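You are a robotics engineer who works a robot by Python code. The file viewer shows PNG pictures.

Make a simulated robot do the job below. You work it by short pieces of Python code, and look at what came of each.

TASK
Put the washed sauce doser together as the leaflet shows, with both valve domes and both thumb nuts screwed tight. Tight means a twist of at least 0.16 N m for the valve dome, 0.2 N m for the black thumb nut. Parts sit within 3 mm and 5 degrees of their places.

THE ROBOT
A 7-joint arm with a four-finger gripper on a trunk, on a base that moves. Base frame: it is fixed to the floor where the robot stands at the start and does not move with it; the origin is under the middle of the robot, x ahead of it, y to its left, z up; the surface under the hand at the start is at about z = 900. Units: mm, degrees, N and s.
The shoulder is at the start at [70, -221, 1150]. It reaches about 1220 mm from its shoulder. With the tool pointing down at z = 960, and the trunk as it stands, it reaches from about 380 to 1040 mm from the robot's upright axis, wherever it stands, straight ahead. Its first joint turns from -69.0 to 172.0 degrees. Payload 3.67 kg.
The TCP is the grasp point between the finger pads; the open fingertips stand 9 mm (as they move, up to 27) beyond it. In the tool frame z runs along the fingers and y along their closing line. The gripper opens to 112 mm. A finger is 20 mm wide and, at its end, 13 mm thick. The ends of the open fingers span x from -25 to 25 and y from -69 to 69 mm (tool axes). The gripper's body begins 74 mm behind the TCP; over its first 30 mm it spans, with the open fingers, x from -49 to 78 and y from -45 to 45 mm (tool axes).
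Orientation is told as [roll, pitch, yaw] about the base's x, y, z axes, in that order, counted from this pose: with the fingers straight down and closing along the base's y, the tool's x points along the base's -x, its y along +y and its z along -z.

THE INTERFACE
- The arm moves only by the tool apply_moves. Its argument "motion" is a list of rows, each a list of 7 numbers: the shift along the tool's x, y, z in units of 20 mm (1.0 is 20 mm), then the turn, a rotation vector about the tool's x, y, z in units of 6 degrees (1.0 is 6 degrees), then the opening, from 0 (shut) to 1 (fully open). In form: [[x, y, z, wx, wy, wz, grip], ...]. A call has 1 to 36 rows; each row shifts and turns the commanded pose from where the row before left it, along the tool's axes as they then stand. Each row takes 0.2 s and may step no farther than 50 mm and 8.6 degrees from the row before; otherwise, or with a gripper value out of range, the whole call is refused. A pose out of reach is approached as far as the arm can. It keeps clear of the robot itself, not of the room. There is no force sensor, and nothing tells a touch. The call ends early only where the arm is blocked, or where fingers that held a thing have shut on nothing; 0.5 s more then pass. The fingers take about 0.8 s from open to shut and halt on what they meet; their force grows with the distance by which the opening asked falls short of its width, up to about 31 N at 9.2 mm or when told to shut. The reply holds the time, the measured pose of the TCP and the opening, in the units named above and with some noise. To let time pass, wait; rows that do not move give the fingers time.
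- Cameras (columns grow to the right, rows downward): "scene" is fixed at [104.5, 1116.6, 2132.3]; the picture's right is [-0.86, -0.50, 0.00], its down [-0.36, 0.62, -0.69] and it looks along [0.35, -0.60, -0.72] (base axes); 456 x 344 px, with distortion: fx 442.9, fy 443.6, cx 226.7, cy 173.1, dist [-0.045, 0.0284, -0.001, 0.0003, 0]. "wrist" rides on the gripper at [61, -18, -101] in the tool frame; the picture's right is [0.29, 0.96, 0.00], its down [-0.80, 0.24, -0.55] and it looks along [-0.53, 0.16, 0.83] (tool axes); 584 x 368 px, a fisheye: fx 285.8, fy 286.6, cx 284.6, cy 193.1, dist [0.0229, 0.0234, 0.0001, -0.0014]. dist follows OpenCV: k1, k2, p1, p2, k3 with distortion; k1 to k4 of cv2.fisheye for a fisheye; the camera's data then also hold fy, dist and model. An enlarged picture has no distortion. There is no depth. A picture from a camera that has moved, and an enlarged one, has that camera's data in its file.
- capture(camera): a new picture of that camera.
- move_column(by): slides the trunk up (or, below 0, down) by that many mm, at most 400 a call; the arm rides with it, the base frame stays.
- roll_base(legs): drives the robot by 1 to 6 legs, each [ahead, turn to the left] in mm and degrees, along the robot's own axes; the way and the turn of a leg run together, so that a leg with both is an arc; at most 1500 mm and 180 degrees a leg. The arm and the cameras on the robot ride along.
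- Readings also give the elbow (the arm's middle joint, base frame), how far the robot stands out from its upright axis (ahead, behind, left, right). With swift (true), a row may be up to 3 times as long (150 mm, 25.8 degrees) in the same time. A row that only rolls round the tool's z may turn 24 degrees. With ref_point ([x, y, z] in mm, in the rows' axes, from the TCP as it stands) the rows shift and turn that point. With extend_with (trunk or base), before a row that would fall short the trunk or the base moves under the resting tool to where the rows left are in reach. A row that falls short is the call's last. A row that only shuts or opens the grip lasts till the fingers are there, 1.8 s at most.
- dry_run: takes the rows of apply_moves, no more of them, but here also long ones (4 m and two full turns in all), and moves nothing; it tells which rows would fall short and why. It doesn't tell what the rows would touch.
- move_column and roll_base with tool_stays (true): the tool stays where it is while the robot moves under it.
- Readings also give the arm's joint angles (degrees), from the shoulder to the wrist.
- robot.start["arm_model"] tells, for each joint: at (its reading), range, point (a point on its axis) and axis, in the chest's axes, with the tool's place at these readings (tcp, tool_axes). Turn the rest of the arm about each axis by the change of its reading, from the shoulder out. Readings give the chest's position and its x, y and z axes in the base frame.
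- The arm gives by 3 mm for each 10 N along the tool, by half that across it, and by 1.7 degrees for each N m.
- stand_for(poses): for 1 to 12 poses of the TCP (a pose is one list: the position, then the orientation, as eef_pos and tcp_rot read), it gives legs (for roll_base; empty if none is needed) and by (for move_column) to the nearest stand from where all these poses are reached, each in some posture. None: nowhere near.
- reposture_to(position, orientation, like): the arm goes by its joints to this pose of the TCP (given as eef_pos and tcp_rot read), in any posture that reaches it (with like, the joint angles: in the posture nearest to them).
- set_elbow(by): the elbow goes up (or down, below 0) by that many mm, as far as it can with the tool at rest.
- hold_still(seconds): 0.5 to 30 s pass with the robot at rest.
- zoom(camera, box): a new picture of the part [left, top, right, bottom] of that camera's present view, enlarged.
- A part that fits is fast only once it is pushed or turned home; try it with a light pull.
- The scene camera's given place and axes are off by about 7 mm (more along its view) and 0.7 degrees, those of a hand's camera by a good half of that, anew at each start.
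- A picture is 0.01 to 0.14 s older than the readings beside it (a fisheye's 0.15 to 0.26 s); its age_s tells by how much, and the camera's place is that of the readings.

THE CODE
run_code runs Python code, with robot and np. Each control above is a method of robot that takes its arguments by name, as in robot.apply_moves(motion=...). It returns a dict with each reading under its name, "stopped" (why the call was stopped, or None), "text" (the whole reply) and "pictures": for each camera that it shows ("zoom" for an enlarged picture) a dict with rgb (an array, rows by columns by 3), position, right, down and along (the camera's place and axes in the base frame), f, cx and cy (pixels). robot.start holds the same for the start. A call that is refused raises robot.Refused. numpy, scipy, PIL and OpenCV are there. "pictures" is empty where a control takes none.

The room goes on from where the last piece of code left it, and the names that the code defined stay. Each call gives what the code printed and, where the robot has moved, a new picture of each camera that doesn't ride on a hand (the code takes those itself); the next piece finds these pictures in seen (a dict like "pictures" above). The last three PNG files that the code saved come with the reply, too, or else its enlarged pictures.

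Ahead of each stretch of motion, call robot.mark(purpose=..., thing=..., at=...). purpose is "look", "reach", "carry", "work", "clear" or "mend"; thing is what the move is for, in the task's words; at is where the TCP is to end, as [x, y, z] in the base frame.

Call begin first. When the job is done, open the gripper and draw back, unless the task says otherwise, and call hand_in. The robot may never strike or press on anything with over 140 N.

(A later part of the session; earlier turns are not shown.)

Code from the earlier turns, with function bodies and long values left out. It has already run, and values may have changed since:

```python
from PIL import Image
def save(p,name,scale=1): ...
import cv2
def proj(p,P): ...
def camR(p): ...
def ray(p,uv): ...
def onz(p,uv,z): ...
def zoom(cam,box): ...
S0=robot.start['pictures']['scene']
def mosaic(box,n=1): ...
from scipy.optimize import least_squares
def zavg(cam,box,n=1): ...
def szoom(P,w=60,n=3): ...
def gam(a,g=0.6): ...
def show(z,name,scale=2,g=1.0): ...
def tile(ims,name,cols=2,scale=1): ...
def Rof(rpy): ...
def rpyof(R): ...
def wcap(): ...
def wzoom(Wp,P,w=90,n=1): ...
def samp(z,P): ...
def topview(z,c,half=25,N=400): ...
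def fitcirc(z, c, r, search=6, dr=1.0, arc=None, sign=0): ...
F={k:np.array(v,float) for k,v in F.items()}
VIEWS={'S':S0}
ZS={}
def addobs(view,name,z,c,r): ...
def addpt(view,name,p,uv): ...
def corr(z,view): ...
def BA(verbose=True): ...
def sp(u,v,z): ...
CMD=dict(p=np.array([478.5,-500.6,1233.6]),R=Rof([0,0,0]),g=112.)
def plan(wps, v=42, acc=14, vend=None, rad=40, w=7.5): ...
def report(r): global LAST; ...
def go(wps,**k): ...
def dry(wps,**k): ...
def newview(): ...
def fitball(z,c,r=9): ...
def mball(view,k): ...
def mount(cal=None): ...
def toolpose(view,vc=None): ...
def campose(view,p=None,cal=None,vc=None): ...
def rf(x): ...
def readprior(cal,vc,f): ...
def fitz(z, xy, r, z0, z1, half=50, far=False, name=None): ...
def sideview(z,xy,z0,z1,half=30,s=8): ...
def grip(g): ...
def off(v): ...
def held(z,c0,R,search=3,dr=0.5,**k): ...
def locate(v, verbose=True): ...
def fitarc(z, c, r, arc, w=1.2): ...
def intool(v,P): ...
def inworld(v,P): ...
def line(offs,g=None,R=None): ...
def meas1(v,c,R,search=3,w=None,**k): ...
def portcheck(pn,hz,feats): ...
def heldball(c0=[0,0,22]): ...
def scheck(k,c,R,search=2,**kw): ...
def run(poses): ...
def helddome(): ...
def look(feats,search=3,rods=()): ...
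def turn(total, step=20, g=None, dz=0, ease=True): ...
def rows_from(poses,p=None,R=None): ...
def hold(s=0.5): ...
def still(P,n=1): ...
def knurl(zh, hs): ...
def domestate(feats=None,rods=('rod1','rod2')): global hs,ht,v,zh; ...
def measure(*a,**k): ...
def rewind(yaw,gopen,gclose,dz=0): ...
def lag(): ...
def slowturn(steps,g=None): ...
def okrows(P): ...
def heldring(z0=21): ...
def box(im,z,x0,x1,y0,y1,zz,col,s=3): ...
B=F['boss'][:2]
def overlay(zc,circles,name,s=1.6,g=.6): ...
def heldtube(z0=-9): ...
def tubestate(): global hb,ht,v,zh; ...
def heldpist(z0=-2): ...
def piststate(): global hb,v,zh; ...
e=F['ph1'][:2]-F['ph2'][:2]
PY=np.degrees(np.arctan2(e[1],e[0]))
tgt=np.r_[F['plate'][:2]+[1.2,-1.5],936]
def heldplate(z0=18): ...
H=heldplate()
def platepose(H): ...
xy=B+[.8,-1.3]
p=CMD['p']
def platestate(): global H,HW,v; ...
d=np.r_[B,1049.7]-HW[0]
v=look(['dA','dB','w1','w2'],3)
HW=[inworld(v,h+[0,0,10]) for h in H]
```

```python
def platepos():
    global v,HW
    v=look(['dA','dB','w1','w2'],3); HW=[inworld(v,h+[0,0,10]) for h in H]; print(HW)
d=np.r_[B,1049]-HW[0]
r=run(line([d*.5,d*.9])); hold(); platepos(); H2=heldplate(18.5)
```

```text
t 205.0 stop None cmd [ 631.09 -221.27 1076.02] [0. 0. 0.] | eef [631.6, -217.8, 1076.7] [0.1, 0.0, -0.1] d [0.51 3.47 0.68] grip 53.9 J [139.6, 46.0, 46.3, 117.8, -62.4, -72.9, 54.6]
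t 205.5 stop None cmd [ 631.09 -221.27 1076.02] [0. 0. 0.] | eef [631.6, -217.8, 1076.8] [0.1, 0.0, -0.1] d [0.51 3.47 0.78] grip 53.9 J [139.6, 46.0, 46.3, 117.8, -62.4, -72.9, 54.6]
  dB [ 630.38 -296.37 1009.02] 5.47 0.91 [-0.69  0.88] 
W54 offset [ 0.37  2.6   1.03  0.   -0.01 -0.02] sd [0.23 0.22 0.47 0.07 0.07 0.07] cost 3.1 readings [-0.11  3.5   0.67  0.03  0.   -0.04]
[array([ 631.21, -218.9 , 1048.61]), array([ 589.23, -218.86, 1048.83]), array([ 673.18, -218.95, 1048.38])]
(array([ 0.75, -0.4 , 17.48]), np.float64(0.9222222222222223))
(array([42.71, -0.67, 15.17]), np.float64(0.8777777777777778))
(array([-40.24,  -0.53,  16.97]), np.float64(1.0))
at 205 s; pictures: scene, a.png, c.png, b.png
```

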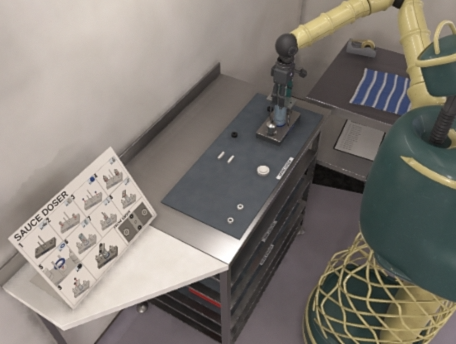

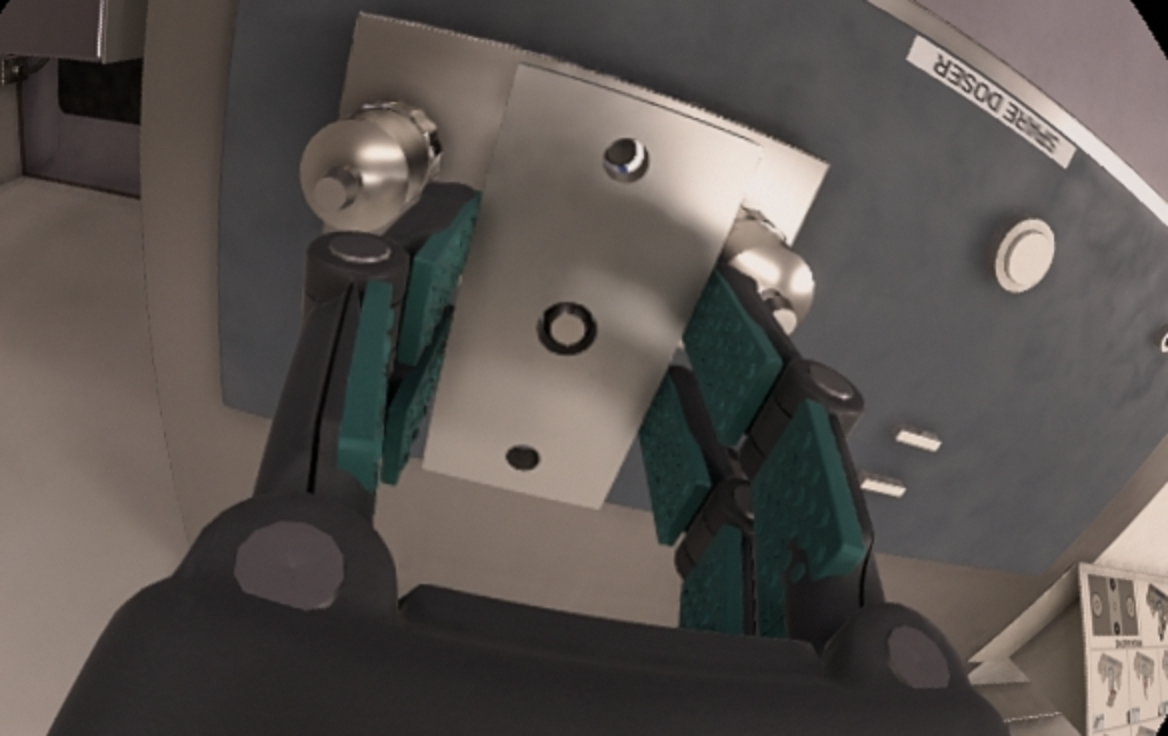

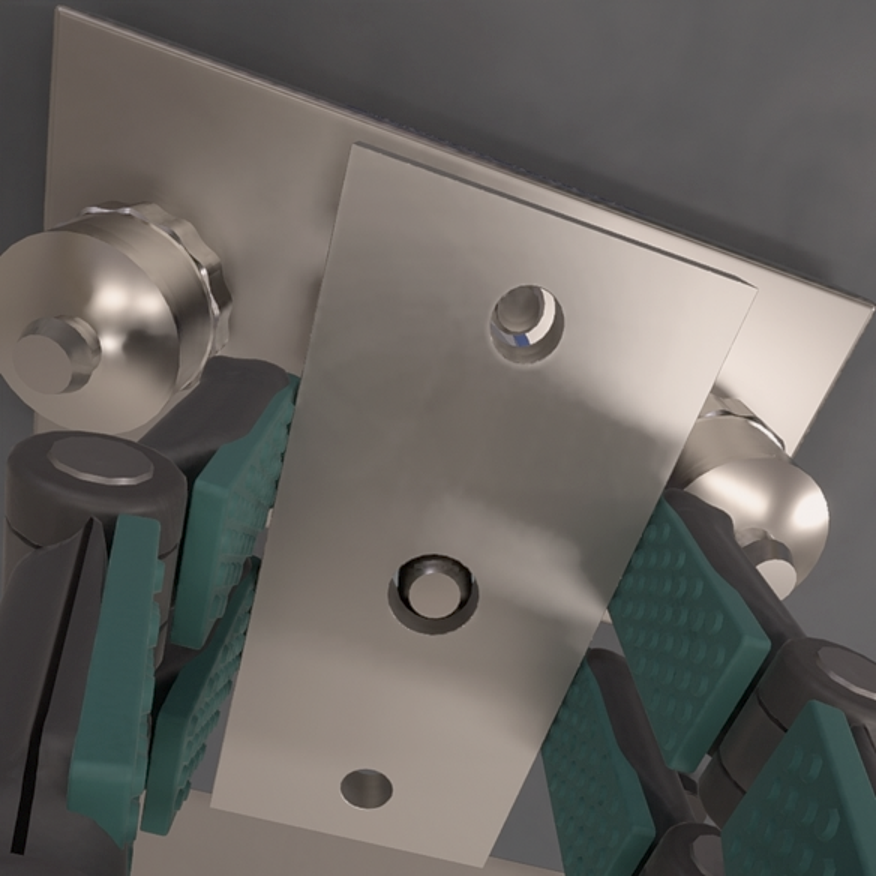

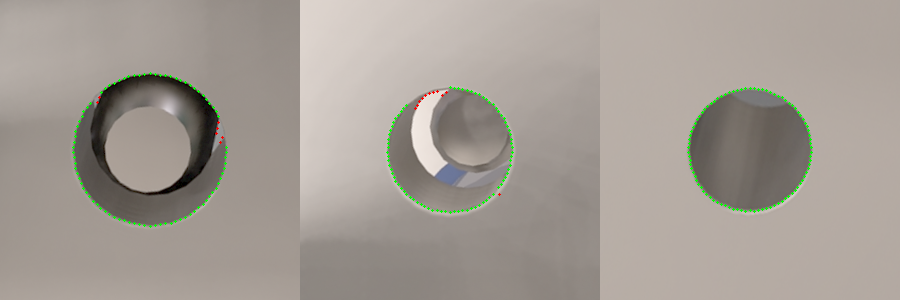

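```python
r=run(line([[0,-.3,-z] for z in (1,2.5,4.5,6.5,8)])); 
if r['eef_pos'][2]-CMD['p'][2]<3.5:
    r=run(line([[0,0,-z] for z in (3,7,11,14.5,17,18.5)]))
hold(); platestate(); show(szoom([631,-219,1000],56,5),'s.png',2,0.6)
```

```text
t 206.7 stop None cmd [ 631.09 -221.57 1068.02] [0. 0. 0.] | eef [632.4, -219.0, 1069.1] [0.1, 0.0, -0.1] d [1.31 2.57 1.08] grip 53.9 J [139.2, 46.0, 45.8, 118.0, -62.9, -72.2, 54.7]
t 208.1 stop None cmd [ 631.09 -221.57 1049.52] [0. 0. 0.] | eef [631.4, -217.8, 1052.5] [0.0, -0.1, -0.2] d [0.31 3.77 2.98] grip 53.9 J [138.0, 46.1, 45.4, 118.6, -64.4, -71.1, 55.5]
t 208.6 stop None cmd [ 631.09 -221.57 1049.52] [0. 0. 0.] | eef [631.4, -217.8, 1052.5] [0.0, -0.1, -0.2] d [0.31 3.77 2.98] grip 53.9 J [138.0, 46.1, 45.4, 118.6, -64.4, -71.0, 55.5]
  dB [ 630.58 -296.21 1009.02] 5.49 0.89 [-0.49  1.04] 
W55 offset [-0.41  2.05  3.27 -0.05 -0.1  -0.11] sd [0.23 0.22 0.45 0.07 0.07 0.07] cost 4.3 readings [-0.73  3.07  3.08 -0.03 -0.11 -0.13]
(array([ 1.1 , -0.5 , 16.78]), np.float64(0.6222222222222222))
(array([42.73, -0.75, 14.89]), np.float64(0.5555555555555556))
(array([-40.45,  -0.53,  17.21]), np.float64(0.6333333333333333))
plate in tool [ 0.2  -0.26 18.53] yaw,pitch [ 0.04 -0.3 ]
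holes (underside) [array([ 630.53, -219.8 , 1024.26]), array([ 588.55, -219.69, 1024.4 ]), array([ 672.51, -219.91, 1024.11])] 
rods [ 589.15 -219.26 1047.74    3.  ] [ 673.1  -219.19 1047.74    3.  ]
at 209 s; pictures: scene, c.png, b.png, s.png
```

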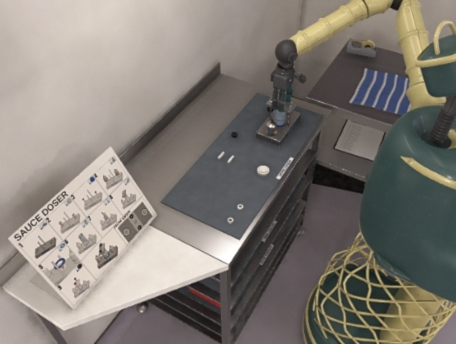

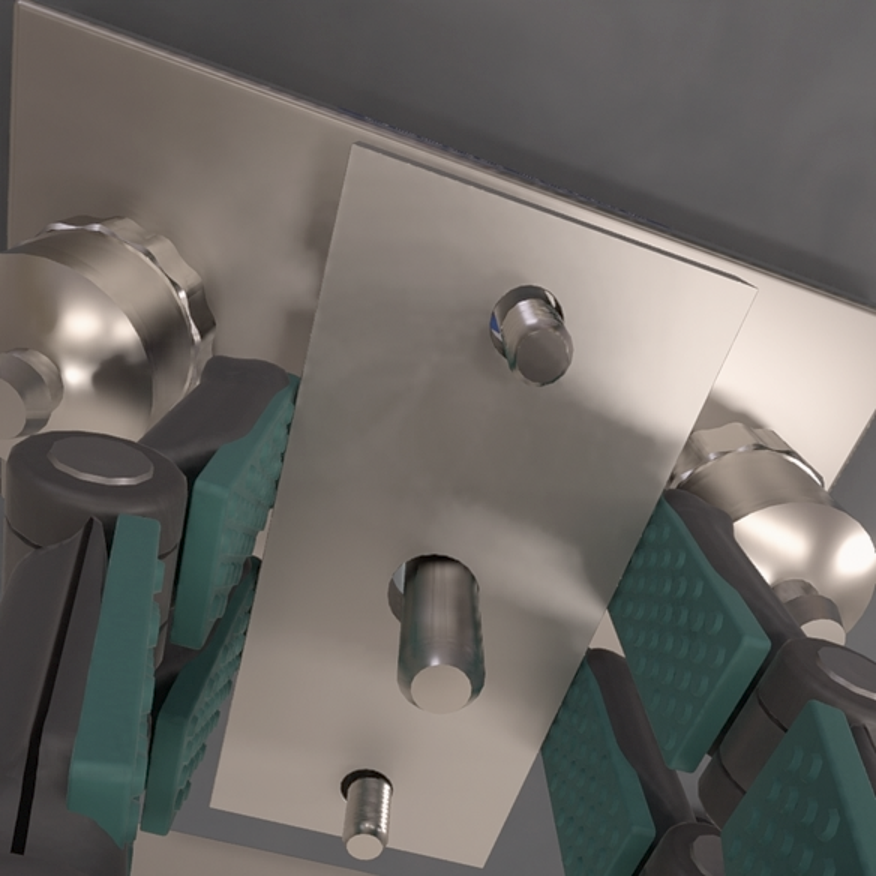

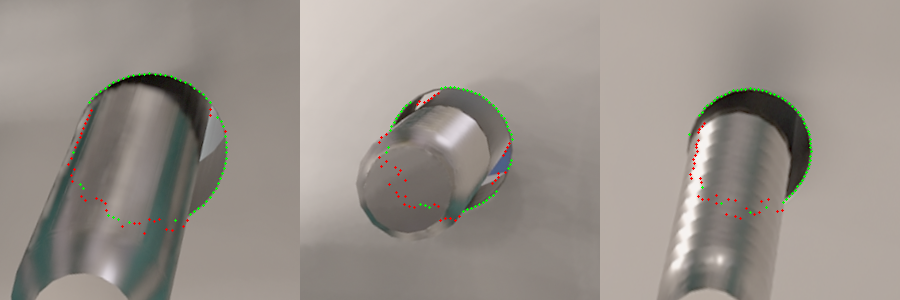

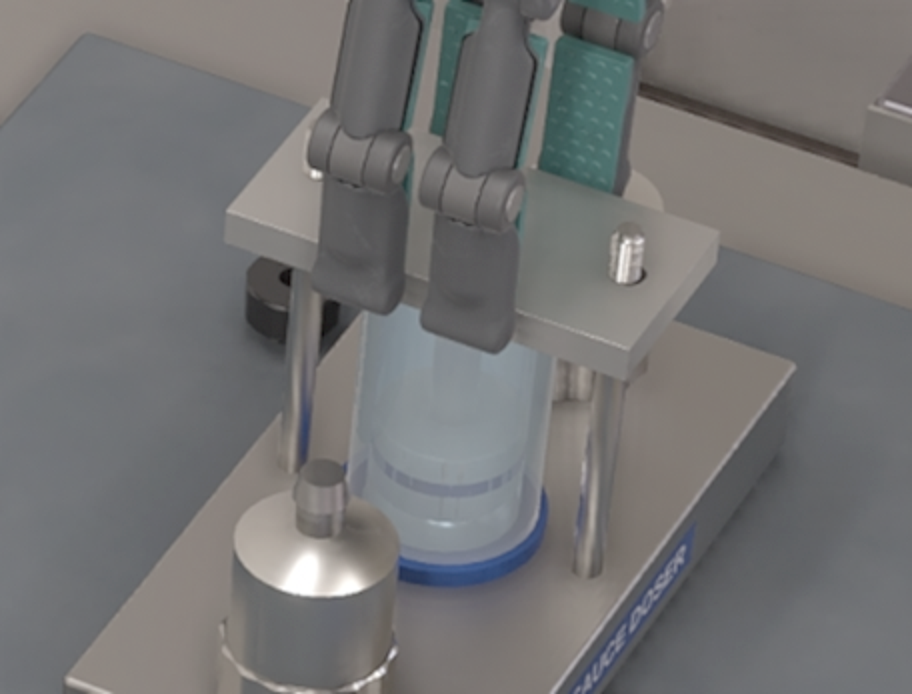

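```python
robot.mark(purpose='clear',thing='top plate',at=[631,-220,1105])
r=run(line([[0.3,0.3,0]],66))
tgt=np.r_[F['nut2'][:2]+[2.5,-1.0],941]
robot.mark(purpose='reach',thing='first black thumb nut',at=tgt.tolist())
p=CMD['p']; r=go([([p[0],p[1],1108],0,66),(np.r_[tgt[:2],1100],0,42),(np.r_[tgt[:2],974],0,40)],acc=10,vend=6,rad=25); hold()
v=look(['nut2','nut1','w1','w2'],3); print(intool(v,F['nut2']))
zh=zavg('wrist',[215,40,365,190],3); zc=corr(zh,v); T=topview(zc,[700,-305.6,938.8],35,700); cv2.line(T,(0,490),(60,490),(255,0,0),1); Image.fromarray(T).save('c.png'); show(VIEWS[v],'a.png')
Image.fromarray(topview(zc,F['nut2'],17.5,700)).save('b.png')
```

```text
t 209.2 stop None cmd [ 631.39 -221.27 1049.52] [0. 0. 0.] | eef [631.7, -219.6, 1050.8] [0.0, 0.0, -0.2] d [0.31 1.67 1.28] grip 65.5 J [138.0, 46.1, 45.3, 118.7, -64.5, -71.0, 55.5]
t 212.1 stop None cmd [ 716.63 -306.57  974.  ] [0. 0. 0.] | eef [715.7, -304.5, 975.3] [0.1, -0.1, -0.1] d [-0.93  2.07  1.3 ] grip 39.5 J [129.7, 48.2, 41.9, 107.3, -69.2, -68.2, 44.1]
t 212.6 stop None cmd [ 716.63 -306.57  974.  ] [0. 0. 0.] | eef [715.6, -304.7, 975.4] [0.1, -0.1, -0.2] d [-1.03  1.87  1.4 ] grip 39.5 J [129.7, 48.2, 41.9, 107.3, -69.2, -68.2, 44.2]
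  nut2 [ 713.83 -305.23  924.53] 4.33 0.89 [-0.3   0.34]  | nut1 [766.   -77.26 924.52] 4.31 1.0 [0.2  0.68] 
W56 offset [-1.02  1.71  1.38  0.03 -0.05 -0.01] sd [0.16 0.11 0.3  0.06 0.07 0.04] cost 2.3 readings [-1.41  2.14  1.57  0.08 -0.06 -0.08]
[ 1.52 -0.73 50.85]
at 213 s; pictures: scene, c.png, a.png, b.png
```

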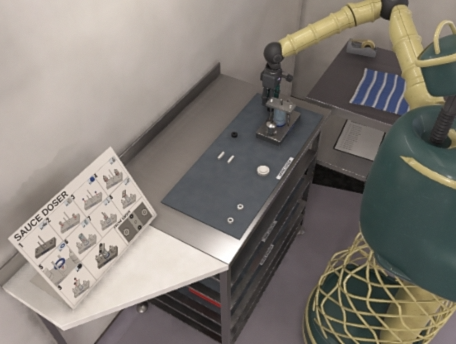

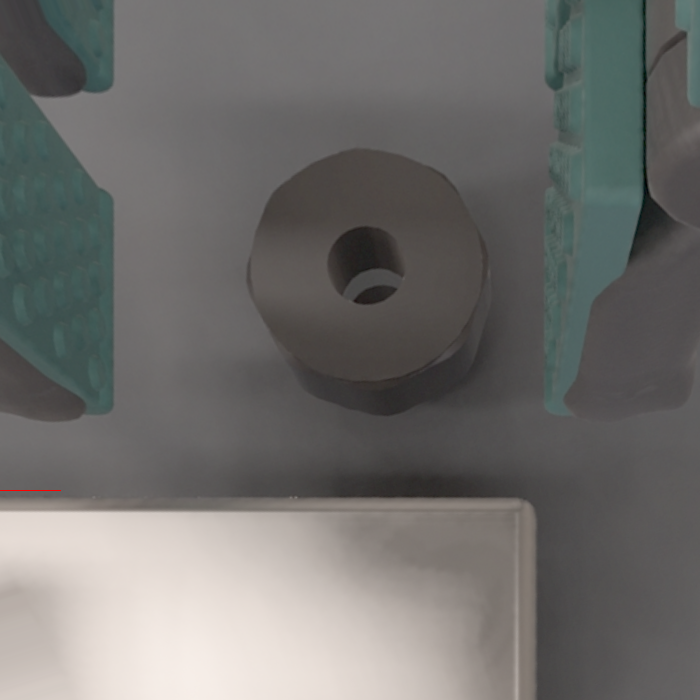

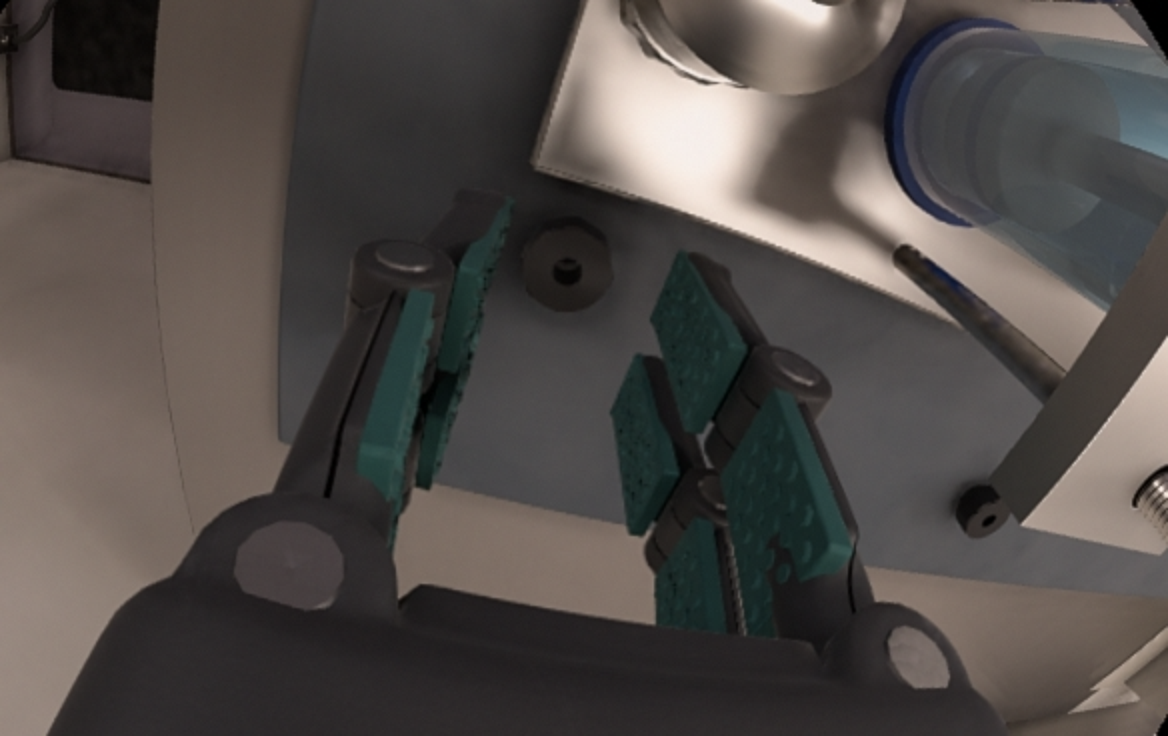

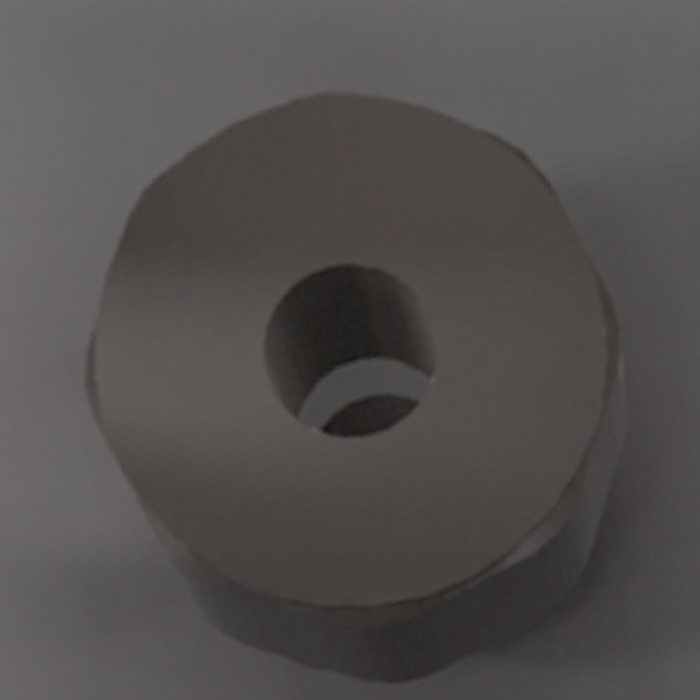

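```python
def heldnut(z0=17,search=3):
    zh=zavg('wrist',[232,100,337,205],4); show(zh,'c.png',1.5,0.5); a=held(zh,[0,0,z0],4.31,search,.25,sign=1); print('nut',a[:2]); return a[0],zh
r=run(line([[-.5,-.4,-z] for z in (4,11,19,26,31,33.8)])); hold(); hn,zh=heldnut()
d=CMD['R']@np.r_[(hn[:2]+[0,.25])*.8,hn[2]-16.8]
r=run(line([d],32)+line([d],0)); hold(); hn,zh=heldnut()
```

```text
t 214.0 stop None cmd [ 716.13 -306.97  940.2 ] [0. 0. 0.] | eef [715.6, -303.8, 940.3] [0.1, 0.0, -0.2] d [-0.53  3.17  0.1 ] grip 39.5 J [127.3, 48.0, 41.1, 107.6, -71.1, -65.6, 45.0]
t 214.5 stop None cmd [ 716.13 -306.97  940.2 ] [0. 0. 0.] | eef [715.6, -303.8, 940.5] [0.1, -0.1, -0.2] d [-0.53  3.17  0.3 ] grip 39.5 J [127.3, 48.0, 41.1, 107.6, -71.1, -65.6, 45.0]
nut (array([ 1.67, -0.95, 15.57]), np.float64(0.8333333333333334))
t 215.2 stop None cmd [ 714.8  -307.53  941.43] [0. 0. 0.] | eef [714.5, -305.8, 942.5] [0.1, -0.1, -0.2] d [-0.3   1.73  1.07] grip 24.3 J [127.5, 48.1, 41.0, 107.6, -71.0, -65.7, 44.9]
t 215.7 stop None cmd [ 714.8  -307.53  941.43] [0. 0. 0.] | eef [714.4, -305.9, 942.5] [0.1, -0.1, -0.2] d [-0.4   1.63  1.07] grip 24.3 J [127.5, 48.1, 41.1, 107.6, -71.0, -65.7, 44.9]
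nut (array([-0.01, -0.16, 17.3 ]), np.float64(0.7222222222222222))
at 216 s; pictures: scene, c.png
```

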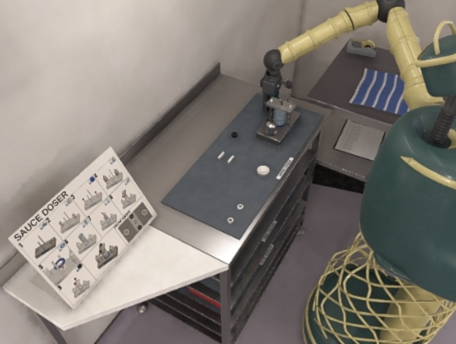

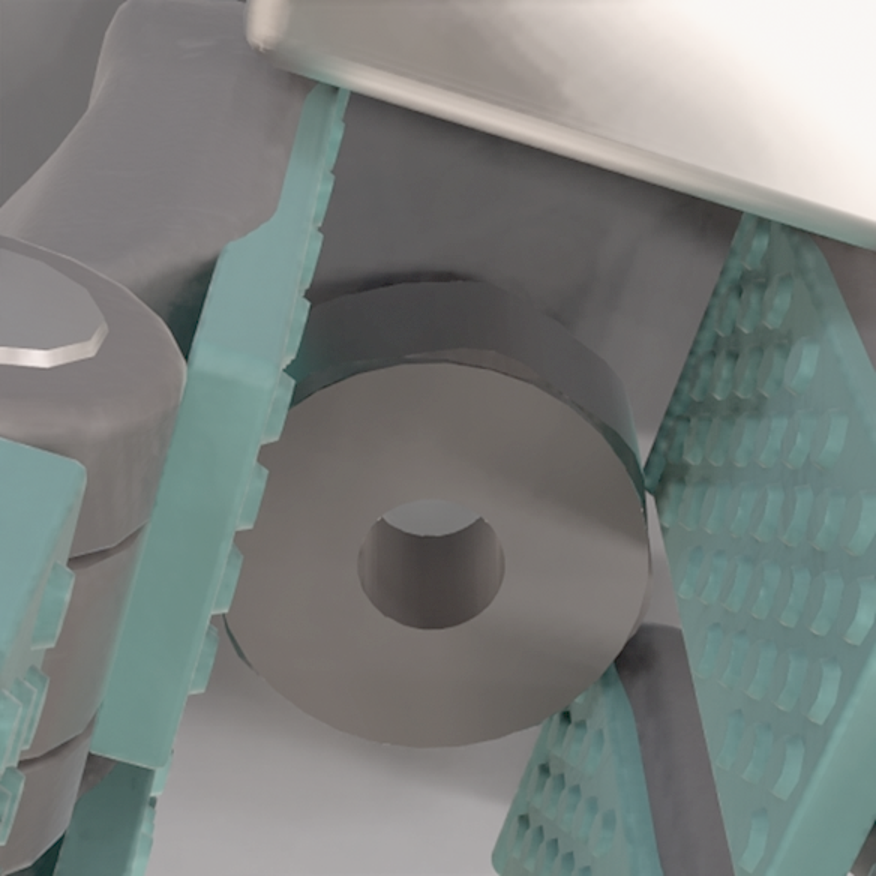

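```python
robot.mark(purpose='carry',thing='first black thumb nut',at=[673.1,-219.2,1076])
xy=F['rod1'][:2]+[0,-1.2]; p=CMD['p']; wp=[([p[0]+3,p[1],1000],0,None),([706,-285,1108],90,None),(np.r_[xy,1112],172,None),(np.r_[xy,1086],180,None)]
PL=plan(wp,acc=12,vend=5,rad=20,w=8.4); print(len(PL),okrows(PL))
r=run(PL); hold()
def nutstate(rod,z0=17.3,search=1.5):
    global v,hn,zh
    other='rod2' if rod=='rod1' else 'rod1'
    v=look(['dA','dB','nut1','w1','w2'],3,rods=[other]); hn,zh=heldnut(z0,search); w=inworld(v,hn+[0,0,17]); print('nut bottom',w,rod,F[rod]); return w
w=nutstate('rod1'); show(VIEWS[v],'a.png'); show(szoom([660,-219,1060],44,5),'s.png',2,0.6)
```

```text
28 (True, 'every row is in reach')
t 221.8 stop None cmd [ 673.1  -220.39 1086.  ] [  0.   0. 180.] | eef [673.1, -219.2, 1086.8] [-0.2, 0.0, 179.7] d [-0.    1.19  0.8 ] grip 24.3 J [123.4, 50.1, 66.2, 111.7, -69.6, -85.1, -123.4]
t 222.3 stop None cmd [ 673.1  -220.39 1086.  ] [  0.   0. 180.] | eef [673.2, -219.2, 1086.7] [-0.1, 0.0, 179.7] d [0.1  1.19 0.7 ] grip 24.3 J [123.4, 50.0, 66.2, 111.7, -69.6, -85.1, -123.4]
  dA [ 632.25 -140.42 1009.05] 5.48 0.98 [1.06 0.88] 
  rod2 [ 589.17 -219.19 1047.74] 3.0 1.0 [0.02 0.07] 
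W57 offset [-0.56  0.36  0.86  0.13  0.01 -0.22] sd [0.22 0.14 0.25 0.07 0.07 0.06] cost 4.5 readings [ 0.24  1.35  0.64  0.16 -0.02 -0.3 ]
nut (array([ 0.52, -0.32, 16.36]), np.float64(0.6222222222222222))
nut bottom [ 673.06 -219.64 1053.5 ] rod1 [ 673.1  -219.19 1047.74    3.  ]
at 222 s; pictures: scene, c.png, a.png, s.png
```

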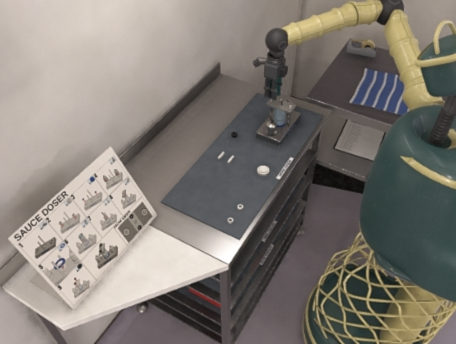

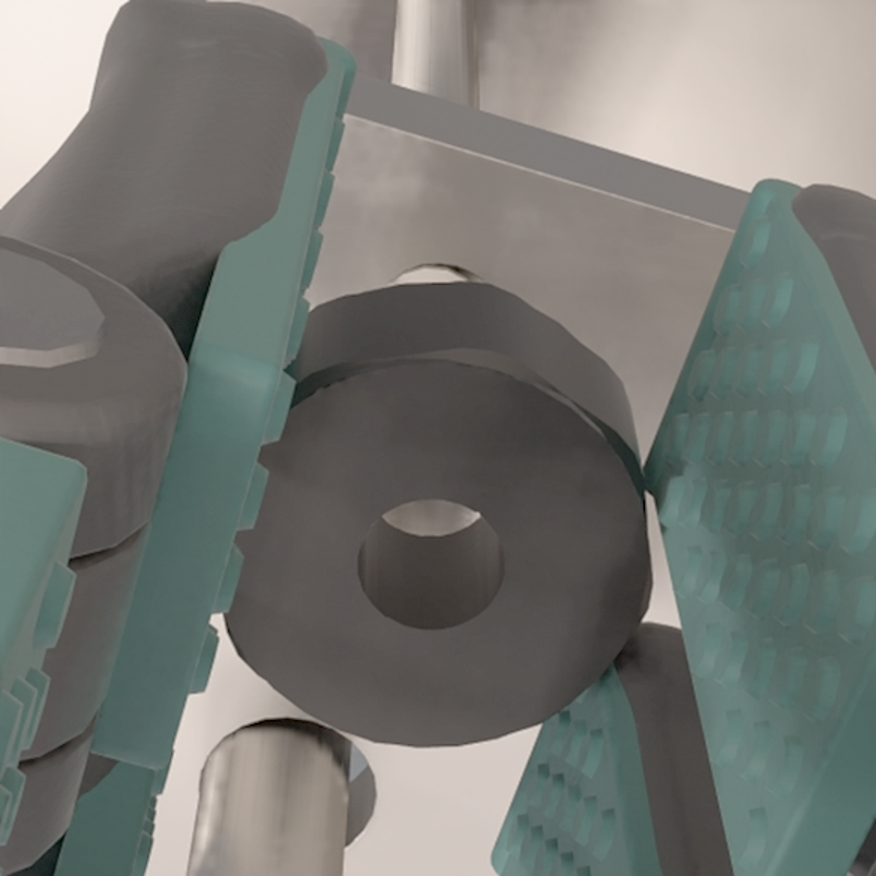

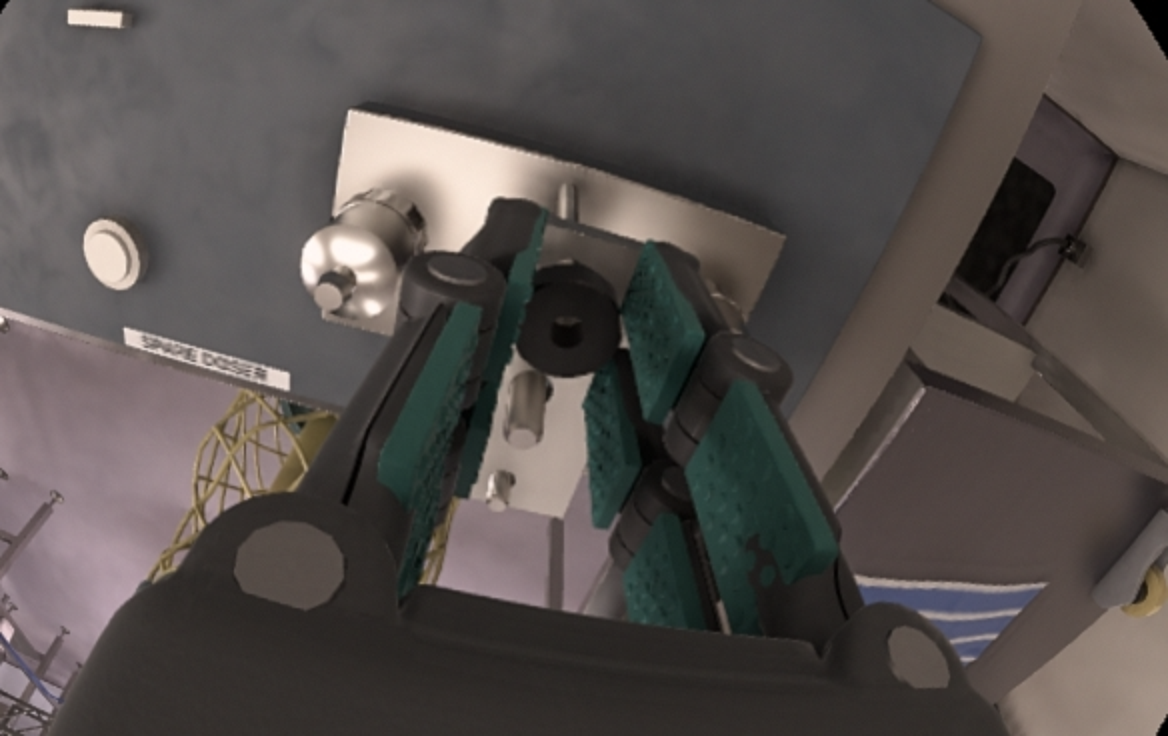

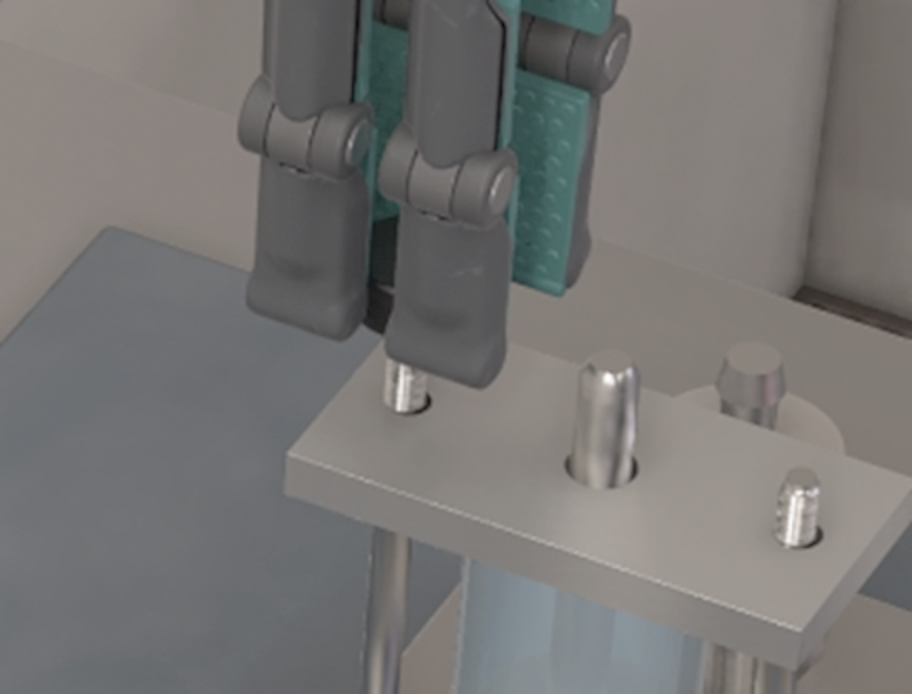

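```python
# add the ring's stand as a landmark
Sc=corr(S0,'S'); c0=np.array([572.3,41,920.7]); u=proj(Sc,c0)[0]; zs=corr(zavg('scene',[int(u[0]-20),int(u[1]-15),int(u[0]+20),int(u[1]+15)],6),'S'); cs,rs_,q,_=fitcirc(zs,c0,16,3,.5); print(cs,rs_,q)
zw=corr(ZS['W42','ringi'],'W42'); cw,rw,q,_=fitcirc(zw,cs,16,1.5,.4); print(cw,rw,q)
A=np.stack([cs-zs['position'],-(cw-zw['position'])],1); t=np.linalg.lstsq(A,zw['position']-zs['position'],rcond=None)[0]; F['stand']=np.r_[zw['position']+t[1]*(cw-zw['position']),rw*t[1]]; print(F['stand'],zs['position']+t[0]*(cs-zs['position']))
measure(v,['stand'],2,.3,'b.png'); locate(v)
def heldnut(z0=17.4,search=1.5):
    zh=zavg('wrist',[232,100,337,205],5); show(zh,'c.png',1.5,0.5); a=held(zh,[0,0,z0],4.31,search,.25); b=fitarc(corr(zh,'T'),[0,0,z0],4.31,[(0,360)],w=.9); print('nut',a[:2],'at fixed z',b); return np.r_[b[0],z0],zh
hn,zh=heldnut(); w=inworld(v,hn+[0,0,17]); print(w)
print(meas1(v,F['ptopP'],4.0,2)[:3])
```

```text
[571.36  40.49 920.7 ] 15.920536366588825 0.7666666666666667
[571.49  41.01 920.7 ] 16.049494785709314 0.9444444444444444
[571.24  40.92 921.22  15.98] [571.17  40.92 921.19]
  stand [570.85  41.11 921.22] 15.92 0.82 [-0.39  0.2 ] 
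W57 offset [-0.58  0.34  0.91  0.1  -0.02 -0.26] sd [0.21 0.12 0.23 0.04 0.07 0.05] cost 5.2 readings [ 0.24  1.35  0.64  0.16 -0.02 -0.3 ]
nut (array([ 0.38, -0.28, 16.61]), np.float64(0.8888888888888888)) at fixed z (array([-0.03, -0.16]), np.float64(0.93))
[ 672.51 -219.83 1052.51]
(array([ 630.64, -218.9 , 1060.  ]), array([ 630.24, -218.97, 1059.51]), np.float64(0.8666666666666667))
at 222 s; pictures: b.png, c.png
```

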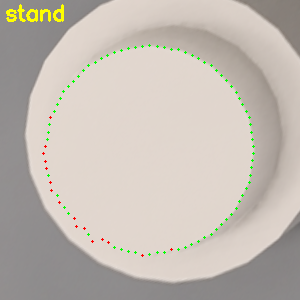

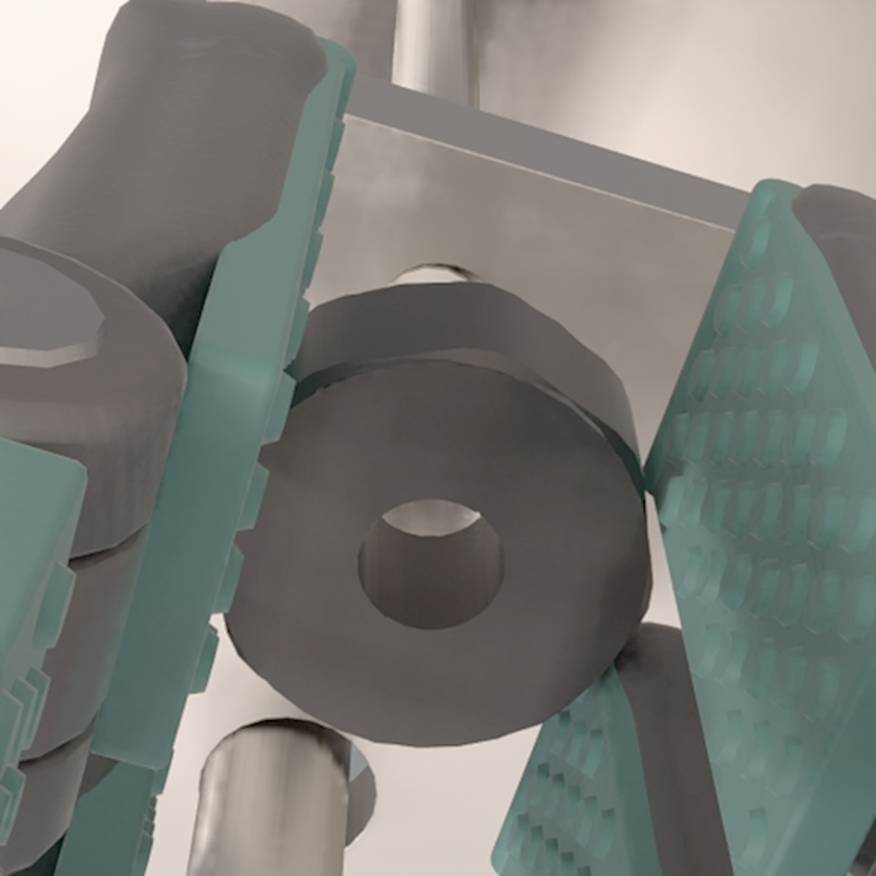

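```python
def nutstate(rod,z0=17.4,search=1.5):
    global v,hn,zh
    other='rod2' if rod=='rod1' else 'rod1'
    v=look(NF,3,rods=[other] if rod=='rod1' else []); hn,zh=heldnut(z0,search); w=inworld(v,hn+[0,0,17]); print('nut bottom',w,rod,F[rod]); return w
NF=['dA','dB','nut1','w1','w2','stand']
d=F['rod1'][:3]+[0,0,.8]-w
r=run(line([d*[.5,.4,.4],d*[.8,.6,.8],d*[.8,.6,1]])); hold(); w=nutstate('rod1')
d=F['rod1'][:3]+[0,0,-7]-w; print(d)
if np.hypot(*d[:2])<1.2:
    r=run(line([[d[0]*.8,d[1]*.8,d[2]*k] for k in (.1,.28,.46,.64,.82,1)])); hold(); w=nutstate('rod1')
```

```text
t 223.0 stop None cmd [ 673.57 -220.01 1082.03] [  0.   0. 180.] | eef [672.9, -217.9, 1083.6] [-0.1, 0.0, 179.7] d [-0.67  2.11  1.57] grip 24.3 J [123.3, 49.9, 66.0, 111.8, -69.7, -84.7, -123.2]
t 223.5 stop None cmd [ 673.57 -220.01 1082.03] [  0.   0. 180.] | eef [672.9, -217.8, 1083.6] [-0.1, 0.0, 179.7] d [-0.67  2.21  1.57] grip 24.3 J [123.3, 49.9, 66.0, 111.8, -69.7, -84.7, -123.2]
  dA [ 631.25 -139.59 1009.05] 5.5 0.97 [0.06 1.71]  | stand [571.08  43.2  921.22] 15.92 0.82 [-0.16  2.29] 
  rod2 [ 589.17 -219.   1047.74] 3.0 1.0 [0.02 0.26] 
W58 offset [-0.76  1.31  1.3   0.1  -0.04 -0.24] sd [0.21 0.12 0.23 0.04 0.07 0.05] cost 8.5 readings [-0.7   3.08  1.51  0.19 -0.02 -0.32]
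nut (array([ 0.46, -0.3 , 16.46]), np.float64(0.8888888888888888)) at fixed z (array([-0.03, -0.16]), np.float64(0.9))
nut bottom [ 672.81 -218.48 1048.93] rod1 [ 673.1  -219.19 1047.74    3.  ]
[ 0.29 -0.71 -8.19]
t 225.1 stop None cmd [ 673.81 -220.58 1073.84] [  0.   0. 180.] | eef [673.9, -219.1, 1073.4] [0.0, 0.0, 179.8] d [ 0.09  1.48 -0.44] grip 24.3 J [122.9, 50.0, 65.5, 112.1, -70.4, -84.0, -123.1]
t 225.6 stop None cmd [ 673.81 -220.58 1073.84] [  0.   0. 180.] | eef [673.9, -219.1, 1073.4] [-0.1, 0.0, 179.8] d [ 0.09  1.48 -0.44] grip 24.3 J [122.8, 50.0, 65.5, 112.1, -70.4, -84.0, -123.1]
  dA [ 631.47 -140.67 1009.05] 5.49 0.98 [0.28 0.63]  | stand [571.06  42.03 921.22] 15.91 0.82 [-0.19  1.11] 
  rod2 [ 589.09 -219.27 1047.74] 3.0 1.0 [-0.07 -0.02] 
W59 offset [-0.76  0.99 -0.67  0.04 -0.05 -0.2 ] sd [0.2  0.11 0.21 0.04 0.07 0.05] cost 3.0 readings [-0.41  1.62 -0.63  0.12 -0.02 -0.21]
nut (array([ 0.45, -0.34, 16.58]), np.float64(0.8777777777777778)) at fixed z (array([ 0.03, -0.21]), np.float64(0.89))
nut bottom [ 673.11 -219.36 1038.77] rod1 [ 673.1  -219.19 1047.74    3.  ]
at 226 s; pictures: scene, b.png, r.png, c.png
```

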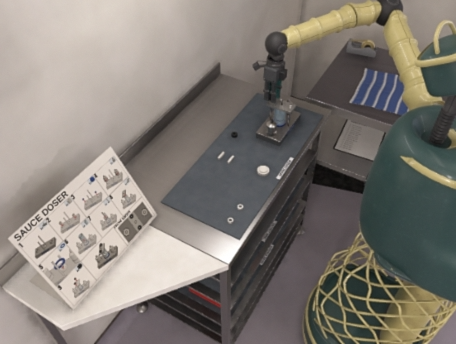

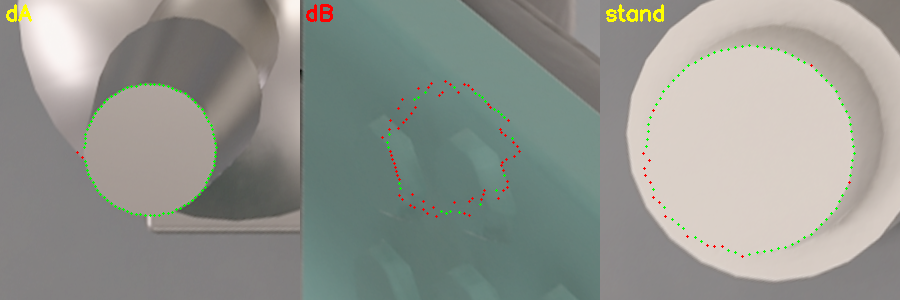

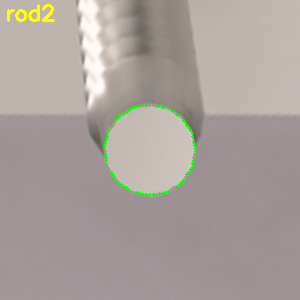

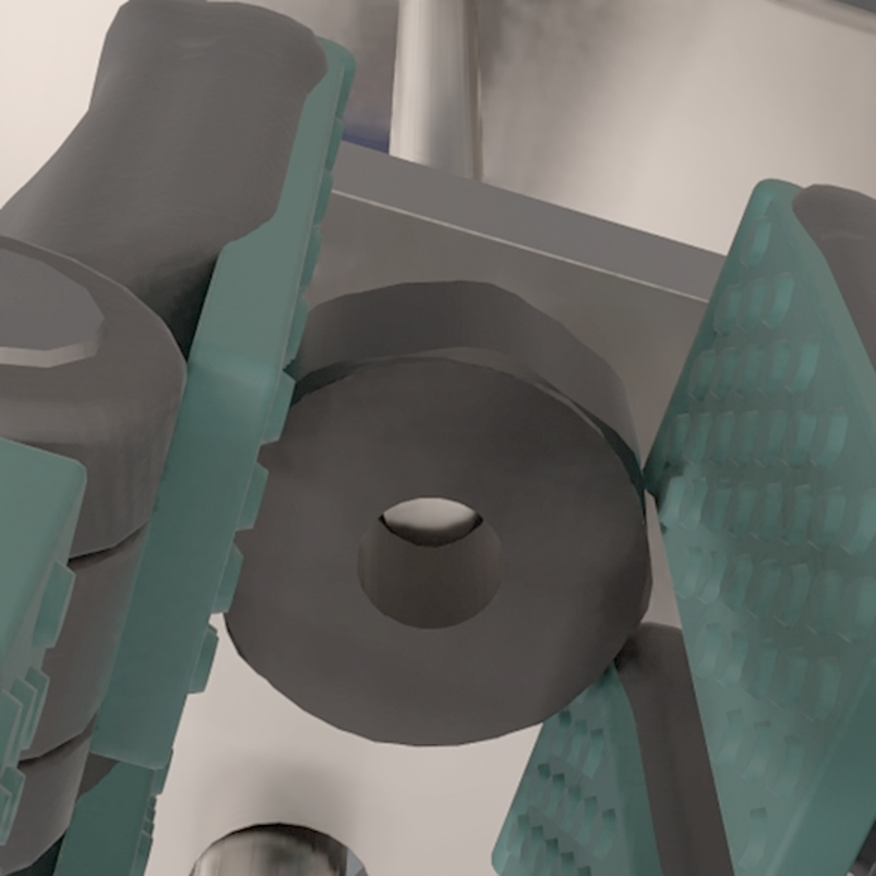

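```python
r=run(line([[0,0,-z] for z in (1.3,2.6,3.8)])); hold(); w=nutstate('rod1'); print(r['text'])
```

```text
t 226.5 stop None cmd [ 673.81 -220.58 1070.04] [  0.   0. 180.] | eef [673.8, -219.1, 1073.4] [0.0, 0.0, 179.8] d [-0.01  1.48  3.36] grip 24.3 J [122.8, 50.0, 65.4, 112.1, -70.4, -84.0, -123.2]
t 227.0 stop None cmd [ 673.81 -220.58 1070.04] [  0.   0. 180.] | eef [673.9, -219.1, 1073.4] [0.1, 0.0, 179.8] d [0.09 1.48 3.36] grip 24.3 J [122.9, 49.9, 65.4, 112.0, -70.4, -84.0, -123.2]
  dA [ 631.63 -140.89 1009.05] 5.49 0.98 [0.44 0.41]  | stand [571.27  41.63 921.22] 15.89 0.82 [0.03 0.71] 
  rod2 [ 589.18 -219.14 1047.74] 3.0 1.0 [0.03 0.12] 
W60 offset [-0.7   1.06  3.11 -0.09 -0.05 -0.21] sd [0.2  0.11 0.21 0.04 0.07 0.05] cost 3.8 readings [-0.4   1.62  3.13 -0.04 -0.03 -0.22]
nut (array([ 0.44, -0.32, 16.6 ]), np.float64(0.8777777777777778)) at fixed z (array([ 0.03, -0.21]), np.float64(0.9))
nut bottom [ 673.17 -219.36 1038.75] rod1 [ 673.1  -219.19 1047.74    3.  ]
time: 226.5
eef_pos: [673.8, -219.1, 1073.4]
tcp_rot: [0.0, 0.0, 179.8]
grip_width: 24.3
joint angles: [122.8, 50.0, 65.4, 112.1, -70.4, -84.0, -123.2]
elbow: [381.3, -600.1, 1331.5]
joints allow a turn about the tool's z of: [360.0, -50.0]
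trunk travel left (down, up): [-598.0, 242.0]
robot x, y, heading: [-1.9, -0.4, -0.1]
stands out: [761.0, 280.0, 300.0, 690.0]
chest position: [0.1, -1.1, 1150.1]
chest axes: [[1.0, 0.0, 0.0002], [0.0, 1.0, 0.0002], [-0.0002, -0.0002, 1.0]]
at 227 s; pictures: scene, b.png, r.png, c.png
```

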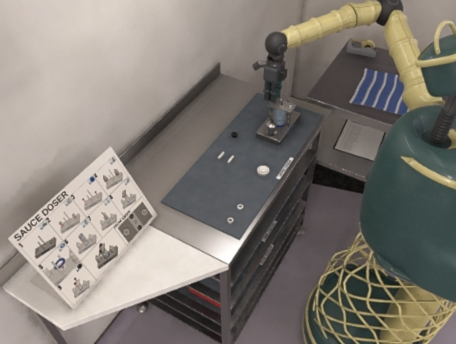

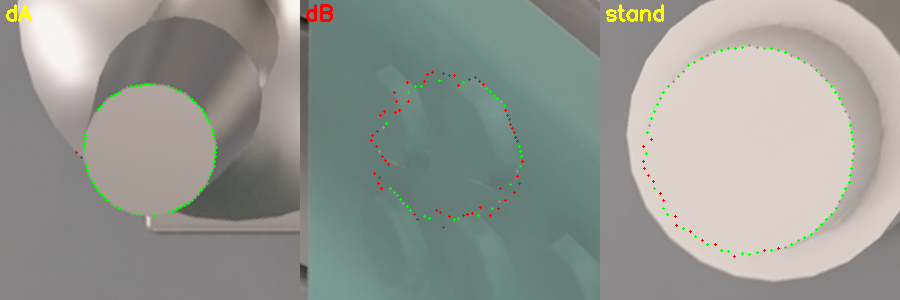

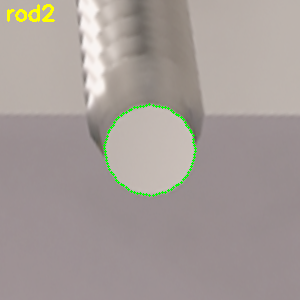

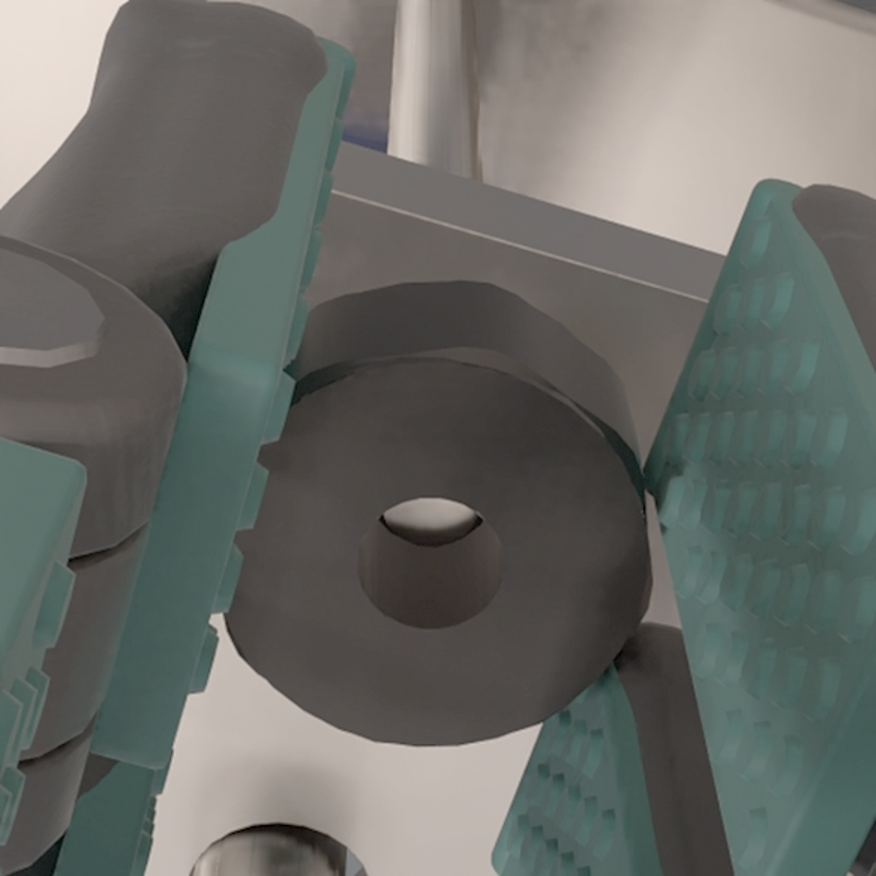

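```python
robot.mark(purpose='work',thing='first black thumb nut',at=[673.1,-219.2,1068])
r=run(slowturn([6,10,12,10,7])); hold(); w=nutstate('rod1'); show(VIEWS[v],'a.png')
ZG=corr(szoom([655,-219,1055],36,6),'S'); p_,R_=toolpose(v)
im=cv2.resize(gam(ZG['rgb'],.55),None,fx=3,fy=3,interpolation=cv2.INTER_CUBIC)
for sx in (1,-1):
    for sy in (1,-1): box(im,ZG,5*sx,25*sx,12.15*sy,25.15*sy,27.3,(255,0,0)); box(im,ZG,5*sx,25*sx,12.15*sy,25.15*sy,18,(0,255,0))
Image.fromarray(im).save('s.png'); scheck('piston top',F['ptopP'],4.0,1.5);
```

```text
t 228.4 stop None cmd [ 673.81 -220.58 1070.04] [  0.   0. 135.] | eef [673.9, -219.1, 1073.2] [0.0, 0.0, 134.9] d [0.09 1.48 3.16] grip 24.3 J [126.1, 48.8, 61.2, 111.9, -68.6, -81.7, -79.3]
t 228.9 stop None cmd [ 673.81 -220.58 1070.04] [  0.   0. 135.] | eef [673.9, -219.1, 1073.2] [0.0, -0.1, 134.9] d [0.09 1.48 3.16] grip 24.3 J [126.1, 48.8, 61.2, 111.9, -68.6, -81.7, -79.3]
  dB [ 631.71 -296.67 1009.02] 5.48 0.88 [0.64 0.58]  | nut1 [767.01 -77.3  924.52] 4.32 0.97 [1.21 0.63] 
  
W61 offset [-1.08  1.01  2.58  0.03  0.11 -0.02] sd [0.2  0.17 0.2  0.06 0.07 0.04] cost 4.1 readings [-0.35  1.64  2.95  0.05  0.07 -0.12]
nut (array([ 0.34, -0.31, 16.77]), np.float64(0.9)) at fixed z (array([ 0.02, -0.21]), np.float64(0.94))
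nut bottom [ 672.82 -219.42 1038.22] rod1 [ 673.1  -219.19 1047.74    3.  ]
piston top [ 630.13 -217.86 1060.  ] 3.98 0.56
at 229 s; pictures: scene, c.png, a.png, s.png
```

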